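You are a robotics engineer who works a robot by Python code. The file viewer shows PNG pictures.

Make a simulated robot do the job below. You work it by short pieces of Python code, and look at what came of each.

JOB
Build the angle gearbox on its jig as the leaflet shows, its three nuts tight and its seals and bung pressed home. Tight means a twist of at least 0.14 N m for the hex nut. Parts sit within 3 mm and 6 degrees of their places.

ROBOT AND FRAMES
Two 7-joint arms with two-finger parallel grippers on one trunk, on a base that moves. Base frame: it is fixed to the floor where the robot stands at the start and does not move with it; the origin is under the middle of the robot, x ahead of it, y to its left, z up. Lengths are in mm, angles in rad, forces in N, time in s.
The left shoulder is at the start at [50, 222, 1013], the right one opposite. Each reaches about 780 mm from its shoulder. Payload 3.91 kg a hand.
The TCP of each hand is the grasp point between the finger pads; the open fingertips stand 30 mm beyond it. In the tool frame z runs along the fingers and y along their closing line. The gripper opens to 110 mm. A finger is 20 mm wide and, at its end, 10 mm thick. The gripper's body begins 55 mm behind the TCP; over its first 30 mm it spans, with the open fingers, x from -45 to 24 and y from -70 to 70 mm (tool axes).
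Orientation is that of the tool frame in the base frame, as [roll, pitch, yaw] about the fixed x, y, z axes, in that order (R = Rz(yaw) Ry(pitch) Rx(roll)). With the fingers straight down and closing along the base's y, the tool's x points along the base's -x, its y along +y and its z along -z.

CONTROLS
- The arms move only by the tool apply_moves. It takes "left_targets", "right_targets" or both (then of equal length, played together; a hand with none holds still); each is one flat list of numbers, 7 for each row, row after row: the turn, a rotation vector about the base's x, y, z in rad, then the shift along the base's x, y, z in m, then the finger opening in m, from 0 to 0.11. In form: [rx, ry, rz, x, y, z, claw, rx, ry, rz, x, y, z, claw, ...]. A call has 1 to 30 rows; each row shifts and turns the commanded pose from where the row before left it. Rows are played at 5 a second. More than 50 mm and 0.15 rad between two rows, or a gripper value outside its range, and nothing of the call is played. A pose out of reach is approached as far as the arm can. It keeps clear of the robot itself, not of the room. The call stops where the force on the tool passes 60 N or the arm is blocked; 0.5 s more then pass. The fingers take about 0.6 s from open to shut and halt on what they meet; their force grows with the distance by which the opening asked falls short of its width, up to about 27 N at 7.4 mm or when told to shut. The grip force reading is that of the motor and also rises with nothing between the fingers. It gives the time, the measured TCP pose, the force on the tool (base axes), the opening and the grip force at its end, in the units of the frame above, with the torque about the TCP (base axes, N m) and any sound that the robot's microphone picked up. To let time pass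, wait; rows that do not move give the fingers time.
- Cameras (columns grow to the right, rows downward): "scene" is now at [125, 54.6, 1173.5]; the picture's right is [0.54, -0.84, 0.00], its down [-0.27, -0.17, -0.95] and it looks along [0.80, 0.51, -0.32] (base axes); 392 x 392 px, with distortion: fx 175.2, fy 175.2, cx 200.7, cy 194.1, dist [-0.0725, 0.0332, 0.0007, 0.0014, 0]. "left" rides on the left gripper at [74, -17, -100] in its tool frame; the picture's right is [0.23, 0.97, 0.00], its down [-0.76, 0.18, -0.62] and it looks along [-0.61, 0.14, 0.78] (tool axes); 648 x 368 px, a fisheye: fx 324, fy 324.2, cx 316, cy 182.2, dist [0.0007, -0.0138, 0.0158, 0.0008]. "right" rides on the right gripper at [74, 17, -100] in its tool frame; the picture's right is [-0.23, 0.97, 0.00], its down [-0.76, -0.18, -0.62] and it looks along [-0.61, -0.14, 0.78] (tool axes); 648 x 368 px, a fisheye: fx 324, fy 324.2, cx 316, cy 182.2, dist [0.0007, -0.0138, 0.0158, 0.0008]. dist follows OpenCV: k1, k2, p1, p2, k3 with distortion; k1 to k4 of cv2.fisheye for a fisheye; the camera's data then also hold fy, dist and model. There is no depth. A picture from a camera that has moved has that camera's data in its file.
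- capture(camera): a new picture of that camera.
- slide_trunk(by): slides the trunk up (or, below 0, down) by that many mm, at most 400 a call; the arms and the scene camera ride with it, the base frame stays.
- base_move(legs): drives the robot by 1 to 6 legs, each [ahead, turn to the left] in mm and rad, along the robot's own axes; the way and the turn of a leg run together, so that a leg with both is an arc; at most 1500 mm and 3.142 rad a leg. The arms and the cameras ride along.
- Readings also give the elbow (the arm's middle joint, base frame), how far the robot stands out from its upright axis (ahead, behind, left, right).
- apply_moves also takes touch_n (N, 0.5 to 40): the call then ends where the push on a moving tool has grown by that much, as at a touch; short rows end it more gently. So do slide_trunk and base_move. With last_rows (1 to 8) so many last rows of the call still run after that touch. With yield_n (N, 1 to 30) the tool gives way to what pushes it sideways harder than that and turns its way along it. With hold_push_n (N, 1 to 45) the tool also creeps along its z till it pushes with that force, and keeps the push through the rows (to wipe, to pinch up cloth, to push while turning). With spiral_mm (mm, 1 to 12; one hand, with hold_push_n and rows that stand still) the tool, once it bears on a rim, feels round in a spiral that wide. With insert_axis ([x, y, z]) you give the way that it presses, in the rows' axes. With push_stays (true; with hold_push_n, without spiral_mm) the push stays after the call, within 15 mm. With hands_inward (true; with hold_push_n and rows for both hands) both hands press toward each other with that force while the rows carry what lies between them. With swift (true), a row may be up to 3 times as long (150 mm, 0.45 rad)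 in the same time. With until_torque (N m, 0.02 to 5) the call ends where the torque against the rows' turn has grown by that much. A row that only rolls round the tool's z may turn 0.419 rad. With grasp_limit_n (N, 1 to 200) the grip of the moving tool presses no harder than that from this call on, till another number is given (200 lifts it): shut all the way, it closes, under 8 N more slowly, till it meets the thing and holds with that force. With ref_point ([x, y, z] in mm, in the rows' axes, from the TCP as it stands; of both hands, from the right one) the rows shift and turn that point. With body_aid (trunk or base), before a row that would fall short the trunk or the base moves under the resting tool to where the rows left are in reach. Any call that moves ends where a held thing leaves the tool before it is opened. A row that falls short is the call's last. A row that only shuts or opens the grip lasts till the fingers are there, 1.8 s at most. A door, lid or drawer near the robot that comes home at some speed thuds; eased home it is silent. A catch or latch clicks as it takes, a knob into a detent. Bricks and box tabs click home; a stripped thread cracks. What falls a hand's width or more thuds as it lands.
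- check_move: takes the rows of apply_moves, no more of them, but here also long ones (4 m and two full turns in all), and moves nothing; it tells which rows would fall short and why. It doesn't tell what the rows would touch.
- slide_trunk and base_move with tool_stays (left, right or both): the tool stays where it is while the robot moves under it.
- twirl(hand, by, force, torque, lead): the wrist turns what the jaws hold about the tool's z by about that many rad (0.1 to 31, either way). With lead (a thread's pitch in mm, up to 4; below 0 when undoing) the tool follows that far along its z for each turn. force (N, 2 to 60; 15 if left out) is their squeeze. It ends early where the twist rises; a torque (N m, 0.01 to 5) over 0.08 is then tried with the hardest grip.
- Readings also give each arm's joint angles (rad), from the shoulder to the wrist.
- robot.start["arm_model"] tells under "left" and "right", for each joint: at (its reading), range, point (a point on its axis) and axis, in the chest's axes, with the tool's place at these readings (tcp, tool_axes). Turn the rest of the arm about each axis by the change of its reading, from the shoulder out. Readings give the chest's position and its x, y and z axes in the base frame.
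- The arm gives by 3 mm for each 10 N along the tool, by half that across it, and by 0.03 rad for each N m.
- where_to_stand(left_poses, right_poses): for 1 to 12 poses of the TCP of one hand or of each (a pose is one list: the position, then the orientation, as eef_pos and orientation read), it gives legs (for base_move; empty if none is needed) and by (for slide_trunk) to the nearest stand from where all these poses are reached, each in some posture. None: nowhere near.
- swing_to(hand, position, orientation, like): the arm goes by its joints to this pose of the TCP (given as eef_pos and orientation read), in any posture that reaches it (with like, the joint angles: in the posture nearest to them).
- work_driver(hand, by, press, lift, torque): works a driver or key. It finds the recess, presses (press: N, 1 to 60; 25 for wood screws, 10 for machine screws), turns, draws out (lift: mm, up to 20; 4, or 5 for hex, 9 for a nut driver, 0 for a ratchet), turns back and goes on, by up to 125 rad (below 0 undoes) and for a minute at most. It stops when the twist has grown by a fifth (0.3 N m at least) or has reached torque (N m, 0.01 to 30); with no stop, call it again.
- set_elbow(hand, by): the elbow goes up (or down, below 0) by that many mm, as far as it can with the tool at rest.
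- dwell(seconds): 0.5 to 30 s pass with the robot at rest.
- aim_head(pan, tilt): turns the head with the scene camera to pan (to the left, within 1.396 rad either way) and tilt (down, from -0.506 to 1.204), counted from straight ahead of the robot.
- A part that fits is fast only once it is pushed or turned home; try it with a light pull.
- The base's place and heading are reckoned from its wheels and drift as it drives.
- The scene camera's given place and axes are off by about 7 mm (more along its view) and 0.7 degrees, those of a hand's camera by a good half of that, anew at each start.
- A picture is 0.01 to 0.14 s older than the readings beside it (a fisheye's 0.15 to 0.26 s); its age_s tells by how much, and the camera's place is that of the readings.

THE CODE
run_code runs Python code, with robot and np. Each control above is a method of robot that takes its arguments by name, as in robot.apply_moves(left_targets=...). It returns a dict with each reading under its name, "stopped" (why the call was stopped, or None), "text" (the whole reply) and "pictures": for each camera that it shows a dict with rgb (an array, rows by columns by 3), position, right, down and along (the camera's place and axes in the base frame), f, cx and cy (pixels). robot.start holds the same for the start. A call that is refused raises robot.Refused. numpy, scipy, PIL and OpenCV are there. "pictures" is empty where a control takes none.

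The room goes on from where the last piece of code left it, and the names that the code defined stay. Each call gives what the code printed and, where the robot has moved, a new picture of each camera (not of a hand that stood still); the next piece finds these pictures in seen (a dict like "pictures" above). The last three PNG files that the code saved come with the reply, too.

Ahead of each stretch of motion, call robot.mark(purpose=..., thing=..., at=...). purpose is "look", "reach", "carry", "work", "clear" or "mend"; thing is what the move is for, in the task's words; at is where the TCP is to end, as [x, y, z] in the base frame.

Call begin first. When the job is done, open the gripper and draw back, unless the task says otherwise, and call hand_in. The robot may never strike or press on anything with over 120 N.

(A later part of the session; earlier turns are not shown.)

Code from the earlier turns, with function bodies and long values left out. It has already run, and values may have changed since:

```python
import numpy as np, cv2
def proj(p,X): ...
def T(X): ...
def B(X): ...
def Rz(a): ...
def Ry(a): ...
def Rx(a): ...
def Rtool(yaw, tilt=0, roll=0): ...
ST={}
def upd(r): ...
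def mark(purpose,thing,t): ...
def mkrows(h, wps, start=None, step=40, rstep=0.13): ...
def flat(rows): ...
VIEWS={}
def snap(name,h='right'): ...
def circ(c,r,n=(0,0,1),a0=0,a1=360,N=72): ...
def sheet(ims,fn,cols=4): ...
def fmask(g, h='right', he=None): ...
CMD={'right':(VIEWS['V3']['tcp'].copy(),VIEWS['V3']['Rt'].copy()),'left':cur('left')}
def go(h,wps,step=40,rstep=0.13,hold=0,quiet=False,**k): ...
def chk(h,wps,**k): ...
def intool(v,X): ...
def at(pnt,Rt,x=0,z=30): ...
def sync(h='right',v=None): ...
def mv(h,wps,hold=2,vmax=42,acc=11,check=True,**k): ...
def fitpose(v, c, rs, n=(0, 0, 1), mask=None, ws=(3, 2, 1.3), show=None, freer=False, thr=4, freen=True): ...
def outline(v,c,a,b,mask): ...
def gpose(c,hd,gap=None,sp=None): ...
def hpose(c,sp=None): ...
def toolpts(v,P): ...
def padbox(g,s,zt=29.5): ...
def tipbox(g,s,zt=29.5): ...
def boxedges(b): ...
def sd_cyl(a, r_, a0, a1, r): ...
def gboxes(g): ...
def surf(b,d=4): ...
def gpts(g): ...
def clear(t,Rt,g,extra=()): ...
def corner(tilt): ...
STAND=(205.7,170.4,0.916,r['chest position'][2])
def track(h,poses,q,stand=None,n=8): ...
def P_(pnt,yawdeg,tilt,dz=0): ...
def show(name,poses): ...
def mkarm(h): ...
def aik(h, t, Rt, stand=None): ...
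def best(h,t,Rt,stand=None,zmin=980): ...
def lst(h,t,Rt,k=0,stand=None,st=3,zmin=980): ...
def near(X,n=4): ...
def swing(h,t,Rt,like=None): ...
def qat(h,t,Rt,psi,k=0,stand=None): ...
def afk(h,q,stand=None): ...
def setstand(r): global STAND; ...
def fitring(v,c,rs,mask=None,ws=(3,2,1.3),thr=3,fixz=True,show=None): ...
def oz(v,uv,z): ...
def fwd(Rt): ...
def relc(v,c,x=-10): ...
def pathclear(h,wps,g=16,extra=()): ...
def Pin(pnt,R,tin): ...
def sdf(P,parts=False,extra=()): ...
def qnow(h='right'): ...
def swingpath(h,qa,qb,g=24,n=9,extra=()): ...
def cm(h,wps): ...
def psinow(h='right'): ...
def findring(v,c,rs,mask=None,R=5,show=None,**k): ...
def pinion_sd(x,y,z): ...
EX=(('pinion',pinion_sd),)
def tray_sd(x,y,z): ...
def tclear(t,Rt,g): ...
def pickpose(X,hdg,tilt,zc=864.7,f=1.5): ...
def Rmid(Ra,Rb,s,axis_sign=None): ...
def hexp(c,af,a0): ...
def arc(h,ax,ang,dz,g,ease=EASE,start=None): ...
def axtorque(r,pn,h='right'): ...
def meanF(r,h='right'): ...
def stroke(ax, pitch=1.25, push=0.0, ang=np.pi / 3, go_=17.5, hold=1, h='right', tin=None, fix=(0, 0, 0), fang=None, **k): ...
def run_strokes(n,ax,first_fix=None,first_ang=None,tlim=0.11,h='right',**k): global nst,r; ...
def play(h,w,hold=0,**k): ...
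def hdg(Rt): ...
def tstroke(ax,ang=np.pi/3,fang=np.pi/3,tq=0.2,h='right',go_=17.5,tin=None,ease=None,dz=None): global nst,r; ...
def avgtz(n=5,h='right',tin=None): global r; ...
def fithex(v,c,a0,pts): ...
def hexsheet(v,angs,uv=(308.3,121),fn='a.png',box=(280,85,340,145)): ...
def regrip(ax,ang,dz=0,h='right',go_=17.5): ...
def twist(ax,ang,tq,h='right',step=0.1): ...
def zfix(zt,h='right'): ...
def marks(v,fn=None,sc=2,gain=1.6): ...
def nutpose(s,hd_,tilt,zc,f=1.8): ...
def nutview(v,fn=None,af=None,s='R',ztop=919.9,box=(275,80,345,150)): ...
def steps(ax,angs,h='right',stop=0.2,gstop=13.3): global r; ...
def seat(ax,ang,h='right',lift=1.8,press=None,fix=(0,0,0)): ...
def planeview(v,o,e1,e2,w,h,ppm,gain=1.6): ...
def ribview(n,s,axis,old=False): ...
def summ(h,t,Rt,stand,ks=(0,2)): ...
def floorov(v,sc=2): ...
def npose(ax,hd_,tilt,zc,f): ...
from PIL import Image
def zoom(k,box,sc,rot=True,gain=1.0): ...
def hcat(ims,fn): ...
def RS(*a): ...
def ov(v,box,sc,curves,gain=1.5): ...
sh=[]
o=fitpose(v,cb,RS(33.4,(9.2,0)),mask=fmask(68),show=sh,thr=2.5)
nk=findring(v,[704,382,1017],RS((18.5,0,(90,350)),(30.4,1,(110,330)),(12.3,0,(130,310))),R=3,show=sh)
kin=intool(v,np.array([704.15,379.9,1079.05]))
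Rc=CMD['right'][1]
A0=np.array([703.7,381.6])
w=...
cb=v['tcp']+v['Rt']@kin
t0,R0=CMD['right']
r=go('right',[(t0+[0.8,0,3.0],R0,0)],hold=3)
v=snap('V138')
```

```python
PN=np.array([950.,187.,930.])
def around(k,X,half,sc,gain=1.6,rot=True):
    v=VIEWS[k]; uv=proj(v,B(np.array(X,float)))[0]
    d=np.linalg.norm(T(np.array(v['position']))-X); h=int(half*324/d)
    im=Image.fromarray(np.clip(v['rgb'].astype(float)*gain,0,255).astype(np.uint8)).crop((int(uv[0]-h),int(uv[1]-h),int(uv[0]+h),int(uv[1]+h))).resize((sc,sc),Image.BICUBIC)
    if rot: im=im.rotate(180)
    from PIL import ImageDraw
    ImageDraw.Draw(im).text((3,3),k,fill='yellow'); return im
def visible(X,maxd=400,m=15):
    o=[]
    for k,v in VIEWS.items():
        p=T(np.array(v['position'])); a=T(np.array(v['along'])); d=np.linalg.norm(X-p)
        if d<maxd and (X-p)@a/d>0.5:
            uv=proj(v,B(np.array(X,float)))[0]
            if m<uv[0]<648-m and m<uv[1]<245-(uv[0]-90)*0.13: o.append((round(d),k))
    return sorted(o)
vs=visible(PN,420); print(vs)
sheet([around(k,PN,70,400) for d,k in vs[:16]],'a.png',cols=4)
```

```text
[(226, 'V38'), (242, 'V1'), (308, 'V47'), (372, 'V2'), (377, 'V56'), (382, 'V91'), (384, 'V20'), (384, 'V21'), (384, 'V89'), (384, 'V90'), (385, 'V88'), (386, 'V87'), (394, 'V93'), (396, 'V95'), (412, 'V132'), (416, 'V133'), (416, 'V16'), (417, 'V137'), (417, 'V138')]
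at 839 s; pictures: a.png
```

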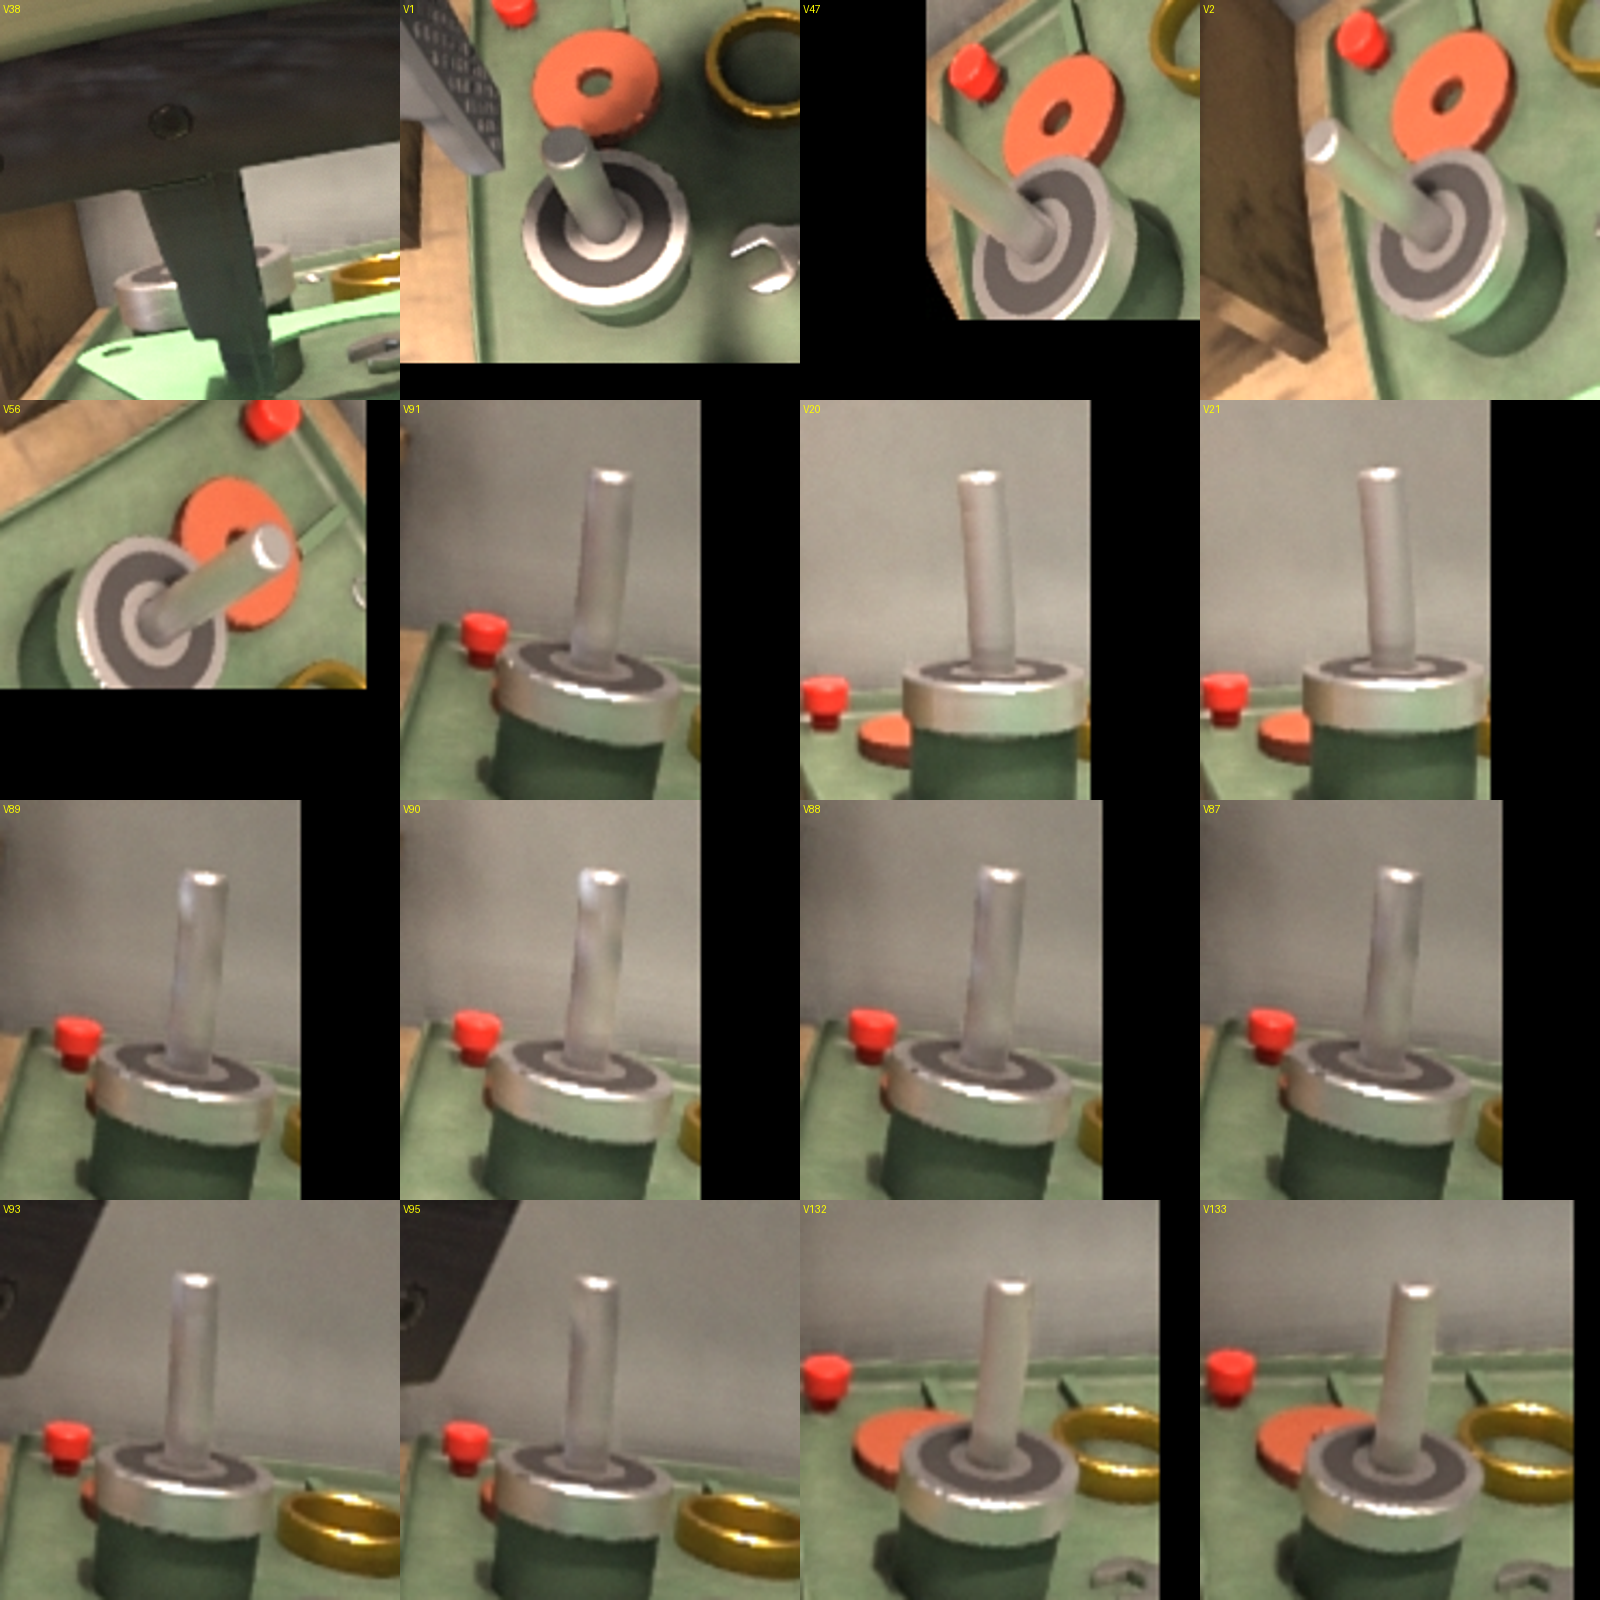

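```python
PM=np.array([621.,382.,952.8])
vs=[(d,k) for d,k in visible(PM,260,m=0) if k[0]=='V' and int(k[1:].rstrip('b'))>=55]; print(vs)
sheet([around(k,PM,55,500) for k in ('V93','V95','V87','V116','V122','V67')],'a.png',cols=3)
r=dict(ST); setstand(r); print(STAND)
def Rins(th,phi,a=np.array([1.,0,0]),under=True):
    # part axis a; tool z leans th away from a, hand displaced toward direction d (phi=0 above, 90 = right side)
    rgt=np.cross(a,[0,0,1.]); d=np.cos(phi)*np.array([0,0,1.])+np.sin(phi)*rgt
    f=-d; z=np.cos(th)*a+np.sin(th)*f
    x=(-np.cos(th)*f+np.sin(th)*a)*(1 if under else -1)
    return np.c_[x,np.cross(z,x),z]
for cz in (1235,1150):
  st=STAND[:3]+(cz,)
  for under in (True,False):
    for th in (0,0.35,0.55,0.75,0.95):
        for phi in (60,90):
            R=Rins(th,np.radians(phi),under=under)
            o=[summ('right',at([u,382,953],R,0,15),R,st,ks=(0,1,2,3)) for u in (535,600)]
            print(cz,under,th,phi,' || '.join(o))
```

```text
[(142, 'V124'), (155, 'V123'), (156, 'V93'), (156, 'V95'), (159, 'V79'), (163, 'V88'), (163, 'V89'), (164, 'V90'), (165, 'V87'), (165, 'V91'), (167, 'V78'), (168, 'V92'), (170, 'V77'), (173, 'V94'), (173, 'V97'), (175, 'V98'), (178, 'V101'), (200, 'V55'), (202, 'V83'), (204, 'V84'), (219, 'V110'), (220, 'V109'), (220, 'V111'), (228, 'V113')]
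(np.float64(204.8108676391903), np.float64(165.9028586157637), np.float64(0.9051939828421091), np.float64(1229.2))
1235 True 0 60 none || none
1235 True 0 90 none || none
1235 True 0.35 60 none || b0 psi2.4..2.4 m0.11 q4=2.0 | b1 psi2.4..2.4 m0.11 q4=2.0
1235 True 0.35 90 none || b0 psi2.3..2.4 m0.15 q4=1.9
1235 True 0.55 60 b0 psi2.5..2.5 m0.08 q4=2.1 | b1 psi2.5..2.5 m0.08 q4=2.1 || b0 psi1.9..2.5 m0.35 q4=2.1 | b1 psi1.9..2.5 m0.35 q4=2.1
1235 True 0.55 90 b0 psi2.3..2.4 m0.14 q4=2.0 || b0 psi1.9..2.4 m0.45 q4=2.0 | b1 psi1.9..2.0 m0.11 q4=2.0
1235 True 0.75 60 b0 psi2.0..2.5 m0.26 q4=2.3 | b1 psi2.0..2.5 m0.26 q4=2.3 || b0 psi1.0..2.5 m0.27 q4=2.2 | b1 psi1.8..2.5 m0.27 q4=2.2
1235 True 0.75 90 b0 psi1.9..2.5 m0.44 q4=2.1 | b1 psi1.9..2.1 m0.09 q4=2.1 || b0 psi1.4..2.5 m0.44 q4=2.1 | b1 psi1.4..2.0 m0.23 q4=2.1
1235 True 0.95 60 b0 psi1.1..2.6 m0.16 q4=2.4 | b1 psi1.9..2.6 m0.16 q4=2.4 || b0 psi1.0..2.5 m0.19 q4=2.3 | b1 psi1.7..2.5 m0.19 q4=2.3
1235 True 0.95 90 b0 psi1.5..2.7 m0.38 q4=2.1 | b1 psi1.5..2.1 m0.22 q4=2.1 || b0 psi1.0..2.6 m0.41 q4=2.1 | b1 psi1.0..2.1 m0.36 q4=2.1 | b2 psi2.5..2.5 m0.06 q4=2.1
1235 False 0 60 none || none
1235 False 0 90 none || none
1235 False 0.35 60 none || b0 psi2.4..2.4 m0.11 q4=2.0 | b1 psi2.4..2.4 m0.11 q4=2.0
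1235 False 0.35 90 none || b1 psi2.3..2.4 m0.15 q4=1.9
1235 False 0.55 60 b0 psi2.5..2.5 m0.08 q4=2.1 | b1 psi2.5..2.5 m0.08 q4=2.1 || b0 psi1.9..2.5 m0.35 q4=2.1 | b1 psi1.9..2.5 m0.35 q4=2.1
1235 False 0.55 90 b1 psi2.3..2.4 m0.14 q4=2.0 || b0 psi1.9..2.0 m0.11 q4=2.0 | b1 psi1.9..2.4 m0.45 q4=2.0
1235 False 0.75 60 b0 psi2.0..2.5 m0.26 q4=2.3 | b1 psi2.0..2.5 m0.26 q4=2.3 || b0 psi1.0..2.5 m0.27 q4=2.2 | b1 psi1.6..2.5 m0.27 q4=2.2
1235 False 0.75 90 b0 psi1.9..2.1 m0.09 q4=2.1 | b1 psi1.9..2.5 m0.44 q4=2.1 || b0 psi1.4..2.0 m0.23 q4=2.1 | b1 psi1.4..2.5 m0.44 q4=2.1
1235 False 0.95 60 b0 psi1.1..2.6 m0.16 q4=2.4 | b1 psi1.7..2.6 m0.16 q4=2.4 || b0 psi1.0..2.5 m0.19 q4=2.3 | b1 psi1.5..2.5 m0.19 q4=2.3
1235 False 0.95 90 b0 psi1.5..2.1 m0.22 q4=2.1 | b1 psi1.5..2.7 m0.38 q4=2.1 || b0 psi1.0..2.1 m0.36 q4=2.1 | b1 psi1.0..2.6 m0.41 q4=2.1 | b3 psi2.5..2.5 m0.06 q4=2.1
1150 True 0 60 none || none
1150 True 0 90 none || none
1150 True 0.35 60 b0 psi0.6..0.6 m0.05 q4=2.2 | b1 psi0.6..0.6 m0.05 q4=2.2 || none
1150 True 0.35 90 none || none
1150 True 0.55 60 b0 psi0.5..0.7 m0.10 q4=2.3 | b1 psi0.5..0.7 m0.10 q4=2.3 || b0 psi0.8..0.8 m0.05 q4=2.3 | b1 psi0.8..0.8 m0.05 q4=2.3
1150 True 0.55 90 none || none
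1150 True 0.75 60 none || b0 psi0.9..2.0 m0.06 q4=2.5 | b1 psi1.9..2.0 m0.06 q4=2.5
1150 True 0.75 90 none || b0 psi1.5..1.9 m0.18 q4=2.3 | b1 psi1.5..1.7 m0.11 q4=2.3
1150 True 0.95 60 none || none
1150 True 0.95 90 b0 psi1.6..1.9 m0.10 q4=2.4 | b1 psi1.6..1.7 m0.10 q4=2.4 || b0 psi1.1..1.9 m0.14 q4=2.4 | b1 psi1.1..1.7 m0.14 q4=2.4
1150 False 0 60 none || none
1150 False 0 90 none || none
1150 False 0.35 60 b0 psi0.6..0.6 m0.05 q4=2.2 | b1 psi0.6..0.6 m0.05 q4=2.2 || none
1150 False 0.35 90 none || none
1150 False 0.55 60 b0 psi0.5..0.7 m0.10 q4=2.3 | b1 psi0.5..0.7 m0.10 q4=2.3 || b0 psi0.8..0.8 m0.05 q4=2.3 | b1 psi0.8..0.8 m0.05 q4=2.3
1150 False 0.55 90 none || none
1150 False 0.75 60 none || b0 psi0.9..2.0 m0.06 q4=2.5 | b1 psi1.9..2.0 m0.06 q4=2.5
1150 False 0.75 90 none || b0 psi1.5..1.7 m0.11 q4=2.3 | b1 psi1.5..1.9 m0.18 q4=2.3
1150 False 0.95 60 none || none
1150 False 0.95 90 b0 psi1.6..1.7 m0.10 q4=2.4 | b1 psi1.6..1.9 m0.10 q4=2.4 || b0 psi1.1..1.7 m0.14 q4=2.4 | b1 psi1.1..1.9 m0.14 q4=2.4
at 839 s; pictures: a.png
```

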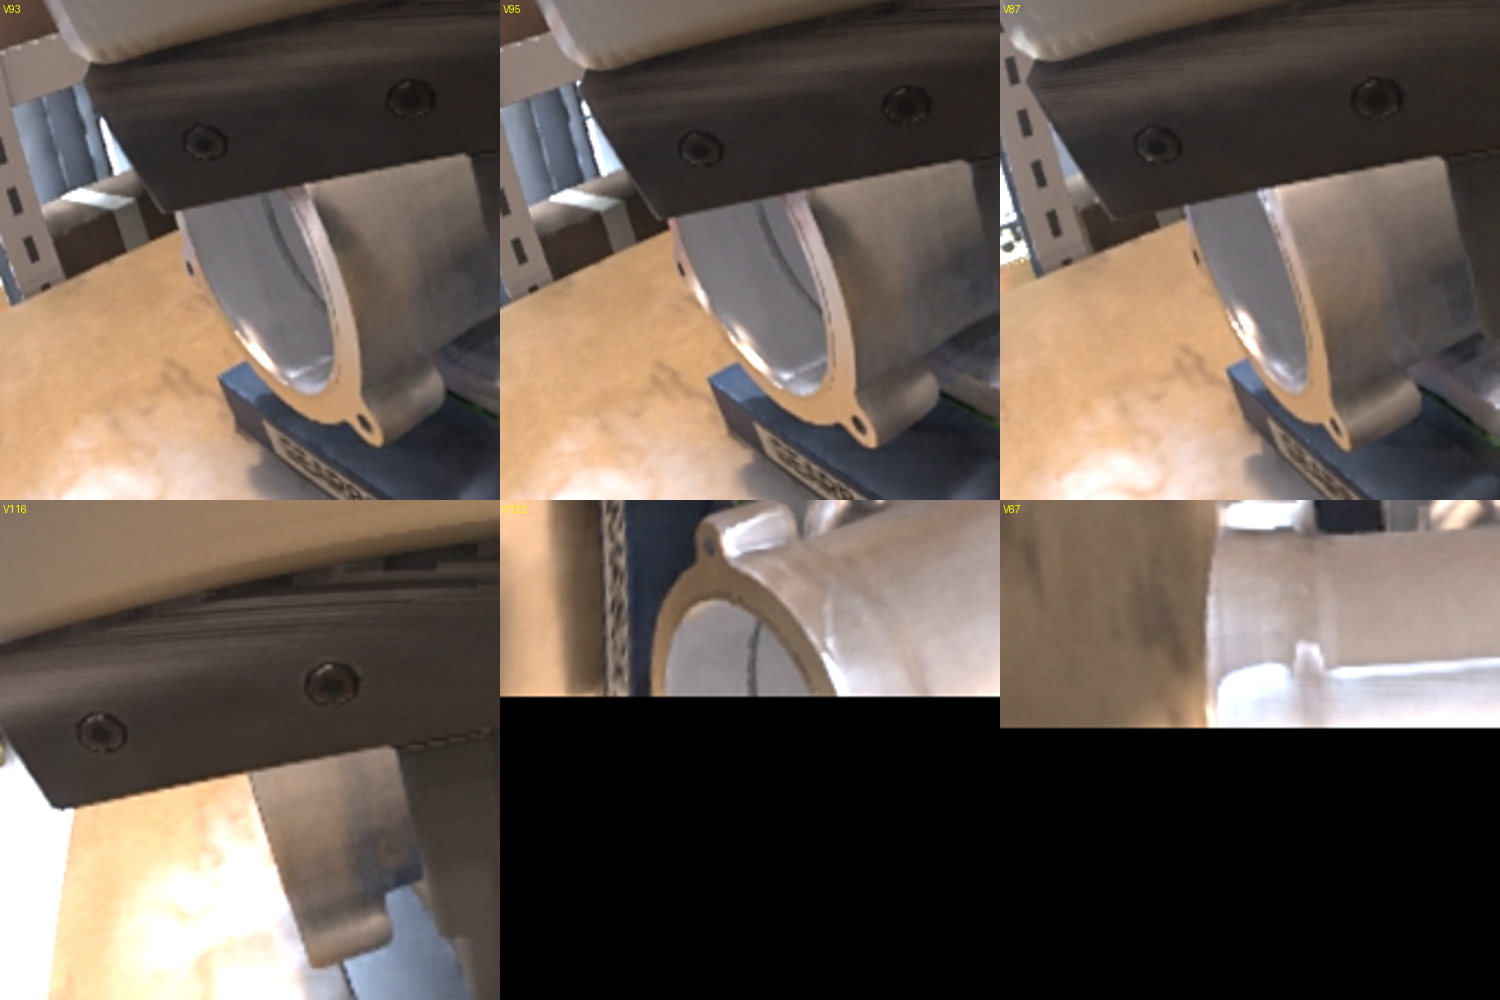

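```python
TH_P=0.75
def Rpin(psi,al,th=TH_P): return Rz(np.radians(psi))@Rx(np.radians(al))@Rtool(0,th)
print(np.round(Rpin(90,-90),2)); print(np.round(Rpin(90,90),2)); print(np.round(Rins(TH_P,np.pi/2),2))
```

```text
[[ 0.68 -0.    0.73]
 [-0.73  0.    0.68]
 [-0.   -1.   -0.  ]]
[[-0.68 -0.   -0.73]
 [-0.73  0.    0.68]
 [-0.    1.   -0.  ]]
[[ 0.68  0.    0.73]
 [-0.73 -0.    0.68]
 [ 0.   -1.   -0.  ]]
at 839 s; pictures: none, as the robot has not moved
```

```python
sync('right',v); t0,R0=CMD['right']
f0=np.r_[fwd(R0)[:2],0]
Rp=Rpin(30,0); fp=np.array([np.cos(np.radians(30)),np.sin(np.radians(30)),0])
tpick=P_(np.array([950.5,186,917.5])+2.4*fp,30,TH_P)[0]
pin_=Rp.T@(np.array([950.5,186,905.5])-tpick); print(pin_)   # bearing outer face centre in the tool
w1=[(t0+[0,0,14],R0,78),(t0-f0*48+[0,0,24],R0,78),(at([760,280,1030],Rtool(np.radians(33),0.6)),Rtool(np.radians(33),0.6),60),(tpick-fp*60+[0,0,25],Rp,42),(tpick-fp*25+[0,0,5],Rp,40)]
pathclear('right',w1,78,EX); print(cm('right',w1))
def PP(X,psi,al): R=Rpin(psi,al); return (Pin(X,R,pin_),R,0)
w2=[(tpick,Rp,0),(tpick+[0,0,55],Rp,0),PP([850,210,985],45,-12),PP([700,250,985],65,-45),PP([600,310,970],82,-78),PP([565,370,955],90,-90),PP([565,382,953],90,-90),PP([642,382,953],90,-90)]
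for t,R,g in w2: print(np.round(t),np.round(t-R[:,2]*190),summ('right',t,R,STAND,ks=(0,)))
print(robot.check_move(right_targets=flat(mkrows('right',w1+w2,start=CMD['right'],step=150,rstep=0.5)))['text'])
```

```text
[19.936  0.    36.644]
clear [(8.1, 'neck', 'f2'), (14.9, 'neck', 'f2'), (12.4, 'shaft', 'f1'), (47.4, 'pinion', 'f2'), (18.0, 'pinion', 'f1')]
ok
[942. 181. 946.] [ 829.  116. 1085.] b0 psi1.2..2.9 m0.96 q4=1.6
[ 942.  181. 1001.] [ 829.  116. 1140.] b0 psi1.4..3.1 m0.88 q4=1.6
[ 837.  209. 1025.] [ 725.  137. 1161.] b0 psi1.6..2.7 m0.43 q4=2.1
[ 670.  253. 1014.] [ 526.  177. 1112.] none
[559. 305. 978.] [ 407.  196. 1007.] b0 psi2.0..2.9 m0.14 q4=2.4
[525. 360. 955.] [386. 230. 955.] b0 psi2.0..2.5 m0.39 q4=2.1
[525. 372. 953.] [386. 242. 953.] b0 psi1.9..2.5 m0.42 q4=2.1
[602. 372. 953.] [463. 242. 953.] b0 psi1.3..2.5 m0.43 q4=2.1
Traceback (most recent call last):
  File "code243", line 12, in <module>
    print(robot.check_move(right_targets=flat(mkrows('right',w1+w2,start=CMD['right'],step=150,rstep=0.5)))['text'])
                                         ~~~~^^^^^^^^^^^^^^^^^^^^^^^^^^^^^^^^^^^^^^^^^^^^^^^^^^^^^^^^^^^^^
TypeError: float() argument must be a string or a real number, not 'list'
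at 839 s; pictures: scene
```

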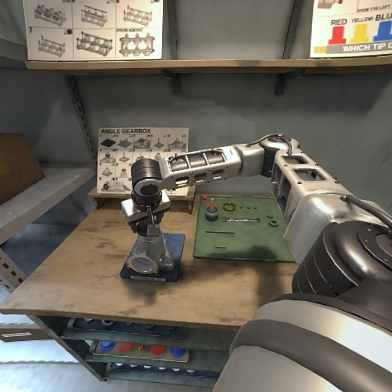

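```python
from scipy.spatial.transform import Rotation as Rot, Slerp
def rowsof(h,wps,start=None,step=150,rstep=0.5):
    o=mkrows(h,wps,start=start or CMD[h],step=step,rstep=rstep)
    return o
o=rowsof('right',w1); print(type(o),len(o),o[0] if not isinstance(o,tuple) else [type(x) for x in o])
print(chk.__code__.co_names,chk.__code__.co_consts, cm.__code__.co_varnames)
def partpts(prof,pin,ain):
    # prof: list of (s along the axis from the reference point, r); returns points in the tool frame
    e1=np.array([0,1.,0]); e2=np.cross(ain,e1); P=[]
    for s,rr in prof:
        for a_ in np.linspace(0,2*np.pi,20,endpoint=False): P.append(pin+s*ain+rr*(np.cos(a_)*e1+np.sin(a_)*e2))
    return np.array(P)
ain=np.array([np.sin(TH_P),0,np.cos(TH_P)])
PPTS=partpts([(0,31),(16,31),(25,25),(42,18)],pin_,ain)
def partclear(wps,PT,extra=()):
    out=[]
    for a,b in zip(wps[:-1],wps[1:]):
        sl=Slerp([0,1],Rot.from_matrix([a[1],b[1]])); m=1e9
        for s in np.linspace(0,1,14):
            P=(1-s)*np.array(a[0])+s*np.array(b[0])+PT@sl(s).as_matrix().T
            m=min(m,np.min(sdf(P,extra=extra)))
        out.append(round(float(m),1))
    print('part clear',out)
w2=[(tpick,Rp,0),(tpick+[0,0,55],Rp,0),PP([880,200,985],48,-35),PP([740,235,985],66,-75),PP([610,280,972],74,-90),PP([565,330,960],82,-90),PP([565,382,953],90,-90),PP([642,382,953],90,-90)]
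for t,R,g in w2: print(np.round(t),np.round(t-R[:,2]*190),summ('right',t,R,STAND,ks=(0,)))
partclear(w2,PPTS)
```

```text
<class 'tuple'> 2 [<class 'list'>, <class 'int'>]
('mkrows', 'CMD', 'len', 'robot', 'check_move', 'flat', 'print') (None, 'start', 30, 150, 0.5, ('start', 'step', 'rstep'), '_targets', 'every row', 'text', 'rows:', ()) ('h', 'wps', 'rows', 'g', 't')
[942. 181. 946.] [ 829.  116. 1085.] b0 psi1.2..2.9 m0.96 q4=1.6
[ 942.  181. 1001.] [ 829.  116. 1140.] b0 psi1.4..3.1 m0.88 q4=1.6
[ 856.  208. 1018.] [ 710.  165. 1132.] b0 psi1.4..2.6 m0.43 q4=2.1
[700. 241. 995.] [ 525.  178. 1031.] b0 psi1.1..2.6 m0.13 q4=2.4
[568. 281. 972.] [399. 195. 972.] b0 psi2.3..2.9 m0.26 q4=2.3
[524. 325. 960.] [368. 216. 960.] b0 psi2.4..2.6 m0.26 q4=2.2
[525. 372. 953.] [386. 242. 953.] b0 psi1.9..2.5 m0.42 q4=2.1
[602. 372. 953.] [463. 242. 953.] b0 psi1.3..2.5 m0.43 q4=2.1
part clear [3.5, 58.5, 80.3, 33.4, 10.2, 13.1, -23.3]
at 839 s; pictures: none, as the robot has not moved
```

```python
def full(h,wps,start=None,step=150,rstep=0.5):
    rows=mkrows(h,wps,start=start or CMD[h],step=step,rstep=rstep)[0]
    print(len(rows),robot.check_move(**{h+'_targets':flat(rows)})['text'])
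w2=[(tpick,Rp,0),(tpick+[0,0,55],Rp,0),PP([880,200,980],48,-38),PP([745,245,970],66,-78),PP([615,280,962],76,-90),PP([570,325,958],86,-90),PP([565,382,953],90,-90),PP([642,382,953],90,-90)]
for t,R,g in w2: print(np.round(t),np.round(t-R[:,2]*190),summ('right',t,R,STAND,ks=(0,)))
partclear(w2,PPTS)
full('right',w1+w2)
```

```text
[942. 181. 946.] [ 829.  116. 1085.] b0 psi1.2..2.9 m0.96 q4=1.6
[ 942.  181. 1001.] [ 829.  116. 1140.] b0 psi1.4..3.1 m0.88 q4=1.6
[ 855.  209. 1012.] [ 704.  170. 1121.] b0 psi1.4..2.6 m0.43 q4=2.1
[705. 252. 978.] [ 528.  189. 1007.] b0 psi1.1..2.5 m0.22 q4=2.3
[573. 280. 962.] [407. 188. 962.] b0 psi2.2..3.1 m0.28 q4=2.2
[529. 317. 958.] [381. 198. 958.] b0 psi2.2..2.8 m0.32 q4=2.2
[525. 372. 953.] [386. 242. 953.] b0 psi1.9..2.5 m0.42 q4=2.1
[602. 372. 953.] [463. 242. 953.] b0 psi1.3..2.5 m0.43 q4=2.1
part clear [3.5, 58.5, 75.1, 31.3, 7.4, 9.1, -23.3]
16 right hand would fall short: row 14 (row 14: the arm would meet the robot's body; short by 11.0 mm and 0.035 rad; another posture of the arm reaches the last pose; with body_aid the robot looks for a place from which the rows are in reach)
at 839 s; pictures: scene
```

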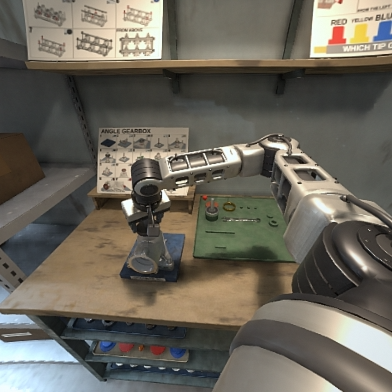

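```python
w2=[(tpick,Rp,0),(tpick+[0,0,55],Rp,0),PP([880,200,980],48,-38),PP([745,245,970],68,-78),PP([620,275,962],88,-90),PP([568,320,958],101,-90),PP([563,360,955],97,-90),PP([568,382,953],90,-90),PP([642,382,953],90,-90)]
for t,R,g in w2: print(np.round(t),np.round(t-R[:,2]*190),summ('right',t,R,STAND,ks=(0,)))
partclear(w2,PPTS)
full('right',w1+w2)
full('right',w1+w2,step=90,rstep=0.3)
```

```text
[942. 181. 946.] [ 829.  116. 1085.] b0 psi1.2..2.9 m0.96 q4=1.6
[ 942.  181. 1001.] [ 829.  116. 1140.] b0 psi1.4..3.1 m0.88 q4=1.6
[ 855.  209. 1012.] [ 704.  170. 1121.] b0 psi1.4..2.6 m0.43 q4=2.1
[704. 250. 978.] [ 530.  181. 1007.] b0 psi1.0..2.6 m0.21 q4=2.3
[579. 266. 962.] [436. 141. 962.] b0 psi1.6..3.1 m0.22 q4=2.3
[530. 302. 958.] [419. 148. 958.] b0 psi1.6..3.1 m0.24 q4=2.3
[524. 345. 955.] [402. 199. 955.] b0 psi1.8..2.8 m0.32 q4=2.2
[528. 372. 953.] [389. 242. 953.] b0 psi1.9..2.5 m0.42 q4=2.1
[602. 372. 953.] [463. 242. 953.] b0 psi1.3..2.5 m0.43 q4=2.1
part clear [3.5, 58.5, 75.2, 35.4, 8.3, 14.1, 11.7, -23.3]
17 right hand would fall short: row 14, 15, 16 (row 14: the arm would meet the robot's body; short by 27.0 mm and 0.105 rad; another posture of the arm reaches the last pose; with body_aid the robot looks for a place from which the rows are in reach)
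22 right hand would fall short: row 19, 20, 21 (row 19: the arm would meet the robot's body; short by 25.0 mm and 0.087 rad; another posture of the arm reaches the last pose; with body_aid the robot looks for a place from which the rows are in reach)
at 839 s; pictures: scene
```

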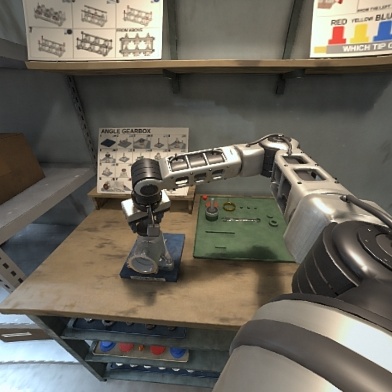

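```python
for wp in (w2[4],w2[5],w2[7]):
    print(np.round(wp[0])); print(best('right',wp[0],wp[1],STAND,zmin=800))
    lst('right',wp[0],wp[1],0,STAND,st=3,zmin=800)
import time
def fullt(h,wps,start=None,step=150,rstep=0.5):
    rows=mkrows(h,wps,start=start or CMD[h],step=step,rstep=rstep)[0]
    return len(rows),robot.check_move(**{h+'_targets':flat(rows)})['text']
t_=time.time()
for nm,mid in dict(a=[PP([625,290,962],70,-90),PP([580,335,958],82,-90)],b=[PP([625,290,962],76,-90),PP([575,335,958],90,-90)],c=[PP([625,290,945],76,-90),PP([575,335,940],88,-90)],d=[PP([625,290,975],70,-85),PP([580,340,985],84,-80)],e=[PP([640,300,965],55,-90),PP([585,345,958],75,-90)]).items():
    ww=w2[:4]+mid+[PP([572,382,953],90,-90),w2[-1]]
    partclear(ww[3:],PPTS); print(nm,[np.round(t-R[:,2]*190) for t,R,g in mid],str(fullt('right',w1+ww,step=90,rstep=0.3))[:150])
print(time.time()-t_)
```

```text
[579. 266. 962.]

      br0 n=41 psi -3.1..3.1 m=0.22 q=[-0.8, 0.24, -0.23, 2.29, -1.76, -0.53, 0.22] E=[343.0, -127.0, 1014.0]
      br1 n=32 psi -3.1..3.1 m=0.22 q=[-0.84, 0.01, -0.11, 2.29, 1.1, 0.3, -2.73] E=[283.0, -97.0, 1016.0]
      br2 n=6 psi 2.3..2.5 m=0.22 q=[2.74, 2.28, 2.33, 2.29, -1.43, -1.26, 0.2] E=[539.0, -118.0, 1035.0]
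      br3 n=4 psi 2.3..2.4 m=0.07 q=[2.86, 2.22, 2.19, 2.29, 1.75, 1.35, -2.93] E=[563.0, -106.0, 1041.0]
  -3.14 m=0.22 [-0.8, 0.24, -0.23, 2.29, -1.76, -0.53, 0.22] [343.0, -127.0, 1014.0]
  -2.98 m=0.22 [-0.83, 0.11, -0.16, 2.29, -1.89, -0.39, 0.3] [306.0, -111.0, 1015.0]
  -2.83 m=0.22 [-0.85, -0.03, -0.09, 2.29, -2.14, -0.26, 0.5] [272.0, -90.0, 1017.0]
  -2.67 m=0.15 [-0.85, -0.18, -0.02, 2.29, -2.71, -0.16, 1.02] [241.0, -63.0, 1022.0]
  -2.51 m=0.09 [-0.85, -0.32, 0.05, 2.29, 2.62, -0.17, 1.92] [215.0, -33.0, 1028.0]
  1.57 m=0.06 [0.77, 0.94, -2.13, 2.29, -1.11, -1.95, 0.41] [668.0, 23.0, 1086.0]
  1.73 m=0.19 [0.54, 1.0, -1.88, 2.29, -1.19, -1.82, 0.35] [653.0, -13.0, 1075.0]
  1.88 m=0.22 [0.28, 1.02, -1.58, 2.29, -1.26, -1.68, 0.29] [631.0, -45.0, 1064.0]
  2.04 m=0.22 [0.02, 1.0, -1.29, 2.29, -1.32, -1.54, 0.25] [605.0, -74.0, 1053.0]
  2.20 m=0.22 [-0.22, 0.95, -1.03, 2.29, -1.38, -1.4, 0.22] [574.0, -99.0, 1044.0]
  2.36 m=0.22 [-0.4, 0.86, -0.82, 2.29, -1.43, -1.26, 0.2] [539.0, -118.0, 1035.0]
  2.51 m=0.22 [-0.53, 0.76, -0.65, 2.29, -1.48, -1.11, 0.18] [502.0, -132.0, 1028.0]
  2.67 m=0.22 [-0.63, 0.64, -0.51, 2.29, -1.54, -0.97, 0.17] [463.0, -140.0, 1022.0]
  2.83 m=0.22 [-0.71, 0.51, -0.4, 2.29, -1.6, -0.82, 0.17] [423.0, -142.0, 1017.0]
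  2.98 m=0.22 [-0.76, 0.38, -0.31, 2.29, -1.67, -0.68, 0.18] [382.0, -137.0, 1015.0]
[530. 302. 958.]

      br0 n=45 psi -3.1..3.1 m=0.24 q=[-0.73, 0.4, -0.41, 2.27, -1.76, -0.54, 0.22] E=[390.0, -134.0, 1011.0]
      br1 n=36 psi -3.1..3.1 m=0.24 q=[-0.81, 0.18, -0.27, 2.27, 1.1, 0.31, -2.73] E=[325.0, -119.0, 1013.0]
      br2 n=8 psi 2.5..2.8 m=0.21 q=[2.74, 2.36, 2.31, 2.27, -1.52, -1.02, 0.18] E=[521.0, -114.0, 1021.0]
  -3.14 m=0.24 [-0.73, 0.4, -0.41, 2.27, -1.76, -0.54, 0.22] [390.0, -134.0, 1011.0]
  -2.98 m=0.24 [-0.78, 0.27, -0.32, 2.27, -1.9, -0.4, 0.31] [350.0, -127.0, 1012.0]
  -2.83 m=0.24 [-0.82, 0.13, -0.24, 2.27, -2.14, -0.27, 0.5] [312.0, -114.0, 1014.0]
  -2.67 m=0.17 [-0.85, -0.0, -0.17, 2.27, -2.69, -0.17, 1.0] [277.0, -96.0, 1019.0]
  -2.51 m=0.20 [-0.87, -0.14, -0.1, 2.27, 2.67, -0.17, 1.87] [245.0, -72.0, 1025.0]
  -2.36 m=0.12 [-0.88, -0.28, -0.03, 2.27, 2.13, -0.27, 2.36] [217.0, -44.0, 1032.0]
  1.57 m=0.06 [0.94, 0.76, -2.35, 2.27, -1.1, -1.95, 0.42] [670.0, 85.0, 1084.0]
  1.73 m=0.19 [0.78, 0.85, -2.17, 2.27, -1.18, -1.82, 0.35] [663.0, 47.0, 1073.0]
  1.88 m=0.24 [0.59, 0.91, -1.95, 2.27, -1.25, -1.68, 0.3] [650.0, 11.0, 1061.0]
  2.04 m=0.24 [0.36, 0.95, -1.7, 2.27, -1.31, -1.54, 0.26] [631.0, -23.0, 1051.0]
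  2.20 m=0.24 [0.12, 0.95, -1.43, 2.27, -1.37, -1.4, 0.23] [607.0, -54.0, 1041.0]
  2.36 m=0.24 [-0.11, 0.91, -1.18, 2.27, -1.43, -1.26, 0.2] [578.0, -80.0, 1032.0]
  2.51 m=0.24 [-0.3, 0.84, -0.96, 2.27, -1.48, -1.11, 0.18] [545.0, -102.0, 1025.0]
  2.67 m=0.24 [-0.45, 0.75, -0.78, 2.27, -1.54, -0.97, 0.17] [509.0, -119.0, 1019.0]
  2.83 m=0.24 [-0.57, 0.64, -0.63, 2.27, -1.6, -0.83, 0.17] [470.0, -130.0, 1014.0]
  2.98 m=0.24 [-0.66, 0.53, -0.51, 2.27, -1.67, -0.68, 0.19] [430.0, -135.0, 1012.0]
[528. 372. 953.]

      br0 n=41 psi -3.1..3.1 m=0.42 q=[-0.33, 0.32, -0.74, 2.1, -1.52, -0.95, -0.08] E=[425.0, -44.0, 953.0]
      br1 n=6 psi -2.4..2.0 m=0.11 q=[-0.66, -0.26, -0.3, 2.1, 0.94, 0.28, -2.89] E=[246.0, -6.0, 992.0]
  -3.14 m=0.42 [-0.33, 0.32, -0.74, 2.1, -1.52, -0.95, -0.08] [425.0, -44.0, 953.0]
  -2.98 m=0.42 [-0.42, 0.21, -0.63, 2.1, -1.6, -0.81, -0.09] [386.0, -47.0, 955.0]
  -2.83 m=0.42 [-0.5, 0.1, -0.54, 2.1, -1.68, -0.67, -0.07] [349.0, -44.0, 960.0]
  -2.67 m=0.39 [-0.56, -0.01, -0.45, 2.1, -1.79, -0.54, -0.03] [312.0, -36.0, 967.0]
  -2.51 m=0.26 [-0.61, -0.14, -0.37, 2.1, -1.94, -0.4, 0.06] [278.0, -23.0, 978.0]
  -2.36 m=0.14 [-0.66, -0.26, -0.3, 2.1, -2.2, -0.28, 0.25] [246.0, -6.0, 992.0]
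  1.88 m=0.03 [0.82, 0.56, -2.0, 2.1, -0.9, -1.98, 0.28] [637.0, 125.0, 1043.0]
  2.04 m=0.14 [0.66, 0.6, -1.84, 2.1, -1.0, -1.86, 0.2] [626.0, 94.0, 1025.0]
  2.20 m=0.26 [0.5, 0.63, -1.66, 2.1, -1.1, -1.74, 0.13] [610.0, 64.0, 1007.0]
  2.36 m=0.39 [0.34, 0.63, -1.48, 2.1, -1.18, -1.62, 0.07] [588.0, 37.0, 992.0]
  2.51 m=0.42 [0.17, 0.6, -1.3, 2.1, -1.25, -1.49, 0.02] [562.0, 12.0, 978.0]
  2.67 m=0.42 [0.02, 0.56, -1.14, 2.1, -1.32, -1.36, -0.02] [531.0, -8.0, 967.0]
  2.83 m=0.42 [-0.11, 0.49, -0.99, 2.1, -1.39, -1.22, -0.05] [498.0, -25.0, 960.0]
  2.98 m=0.42 [-0.23, 0.41, -0.86, 2.1, -1.45, -1.09, -0.07] [462.0, -37.0, 955.0]
part clear [22.5, -2.0, -2.0, -23.3]
a [array([409., 220., 962.]), array([383., 221., 958.])] (21, 'every row is in reach')
part clear [21.5, -3.2, 5.1, -23.3]
b [array([417., 198., 962.]), array([396., 195., 958.])] (21, 'every row is in reach')
part clear [21.3, -1.1, 4.5, -23.3]
c [array([417., 198., 945.]), array([391., 201., 940.])] (21, 'every row is in reach')
part clear [24.2, -2.4, -1.2, -23.3]
d [array([409., 220., 991.]), array([ 390.,  219., 1016.])] (21, 'every row is in reach')
part clear [17.0, -8.1, -8.1, -23.3]
e [array([413., 288., 965.]), array([375., 256., 958.])] (22, 'every row is in reach')
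1.3806045055389404
at 839 s; pictures: scene
```

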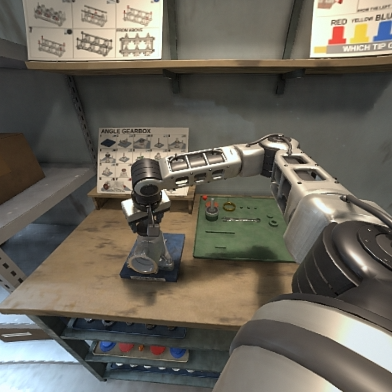

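```python
mark('clear','black seal',w1[1][0])
r=go('right',[(t0,R0,76)],hold=0,quiet=True)
mark('reach','pinion',w1[-1][0])
r=mv('right',w1,hold=3)
v=snap('V139')
```

```text
[844.0] right pos [920.6 169.7 953.6] z [ 0.587  0.344 -0.733] y [-0.502  0.865  0.004] F [ 0.8 -0.1  0.1] Tq [-0.   -0.01 -0.01] gap 40.3 grip 0.0 stop None
   q [1.361, 1.583, -1.808, 1.677, 0.862, -0.534, 0.958] elbow [ 655. -108. 1216.] right_mean force: [0.24, -0.38, -0.05] | right joints allow a turn about the tool's z of: [1.92, -3.84]
   meas-cmd [0.8 1.4 2.7] [3. 4. 3.]
at 844 s; pictures: scene, right
```

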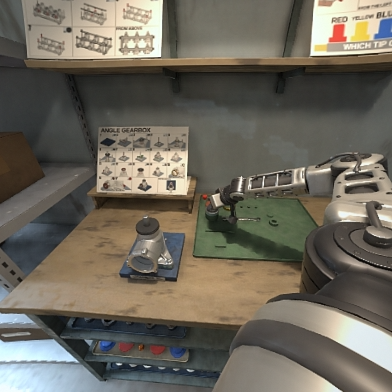

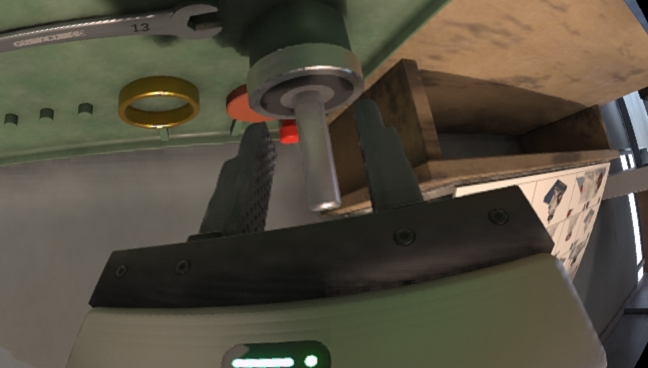

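```python
sh=[]
print(oz(v,(306,96),905.5))
# triangulate with the near-top view V1 (old map) for radii
sh1=[]
c1=findring(VIEWS['V1'],[949.8,189.4,906.0],RS((30,0),(23.5,0),(13.5,0)),R=2,show=sh1)
print(c1)
c=findring(v,oz(v,(306,96),906),RS((29.5,0),(23.5,0),(13.5,0,(100,320))),R=5,show=sh1,mask=fmask(40)); print(c)
sh1.append(ov(v,(235,10,385,225),4,[(circ(c,30),'red'),(circ(c-[0,0,16],30),'cyan'),(circ(c,7.5),'red'),(circ(c+[0,0,60.5],7.5),'yellow'),(circ(c-[0,0,42],28),'yellow')],gain=1.8))
sheet(sh1,'a.png',cols=3)
```

```text
[955.628 187.202 905.5  ]
  ring [950.14 190.48 906.  ] dr [ 0.08 -0.01  0.05] [10, 2, 9] res 0.16
[950.144 190.476 906.   ]
  ring [955.46 184.45 906.  ] dr [ 0.12  0.03 -0.07] [21, 19, 15] res 0.27
[955.457 184.448 906.   ]
at 844 s; pictures: a.png
```

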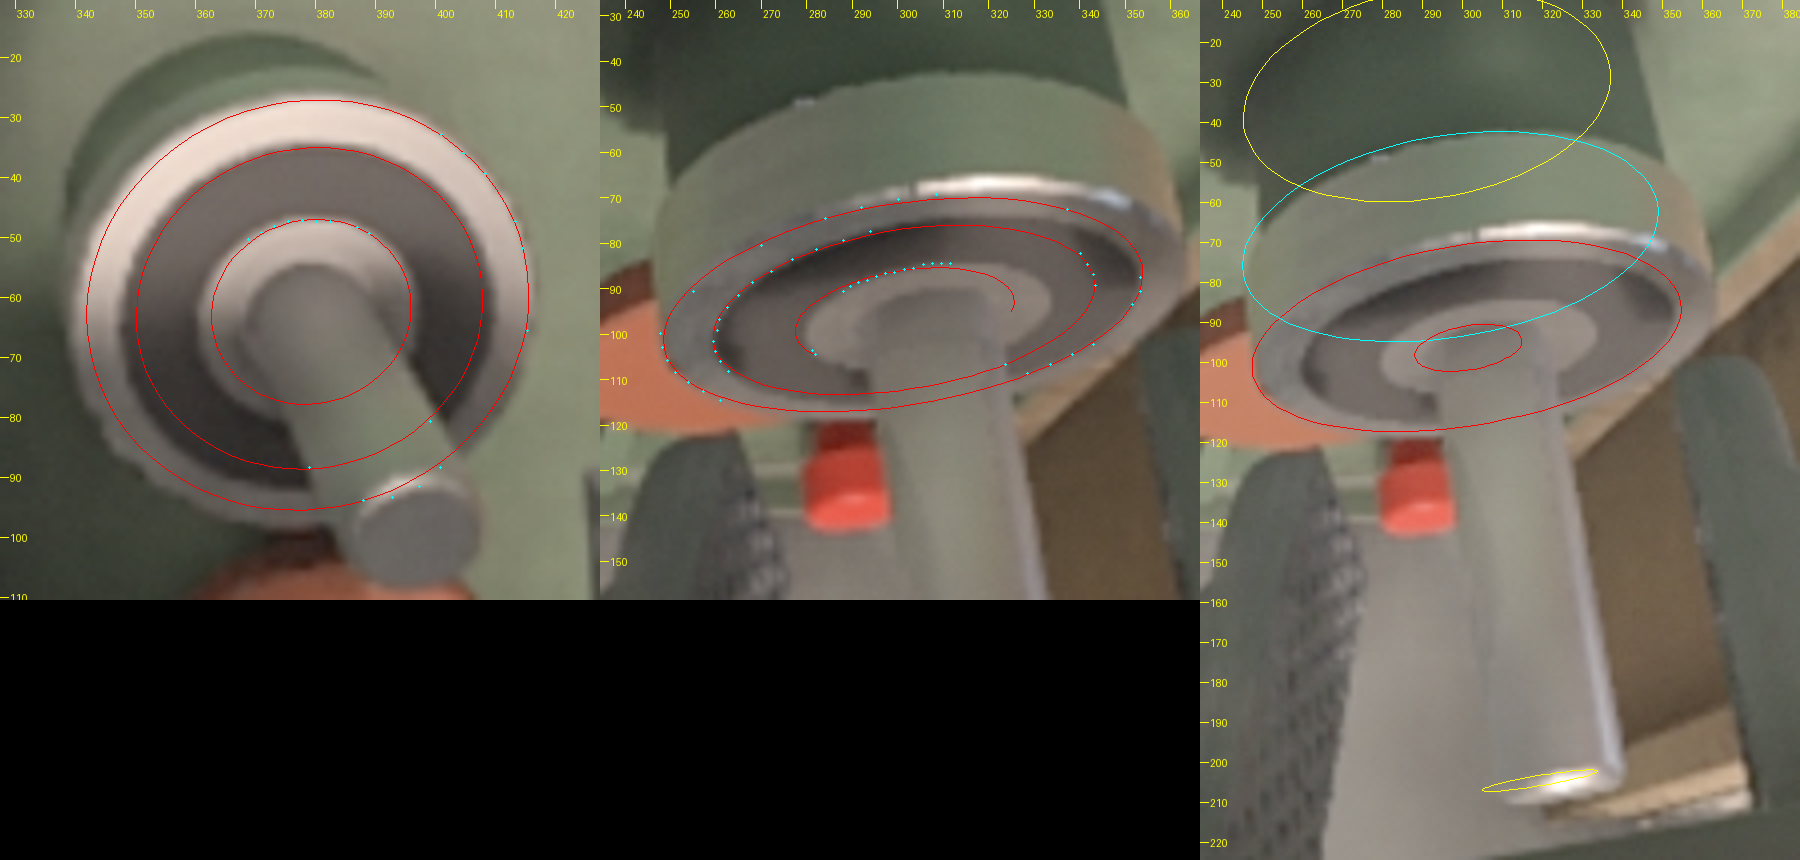

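```python
sh1=[]
c1=fitring(VIEWS['V1'],[949.8,189.4,906.5],RS((24.8,0),(14.2,0,(60,300))),ws=(3,2,1.5),show=sh1)
o=fitpose(v,[951,185.5,906.5],RS((24.9,0,(60,360)),(14.2,0,(90,330))),mask=fmask(40),show=sh1,ws=(5,3,2,1.3),freen=False); c=o[0]
sh1.append(ov(v,(235,10,385,225),4,[(circ(c-[0,0,1],31),'red'),(circ(c-[0,0,16],31),'cyan'),(circ(c,8),'red'),(circ(c+[0,0,60.5],8),'yellow'),(circ(c+[0,0,30],8),'yellow')],gain=1.8))
sheet(sh1,'a.png',cols=3)
```

```text
ring [951.13 189.9  906.5 ] dr [0.65 0.64] [42, 48] res 0.10
  pose [946.5  183.72 910.57] [0. 0. 1.] [86, 90] res 0.11
at 844 s; pictures: a.png
```

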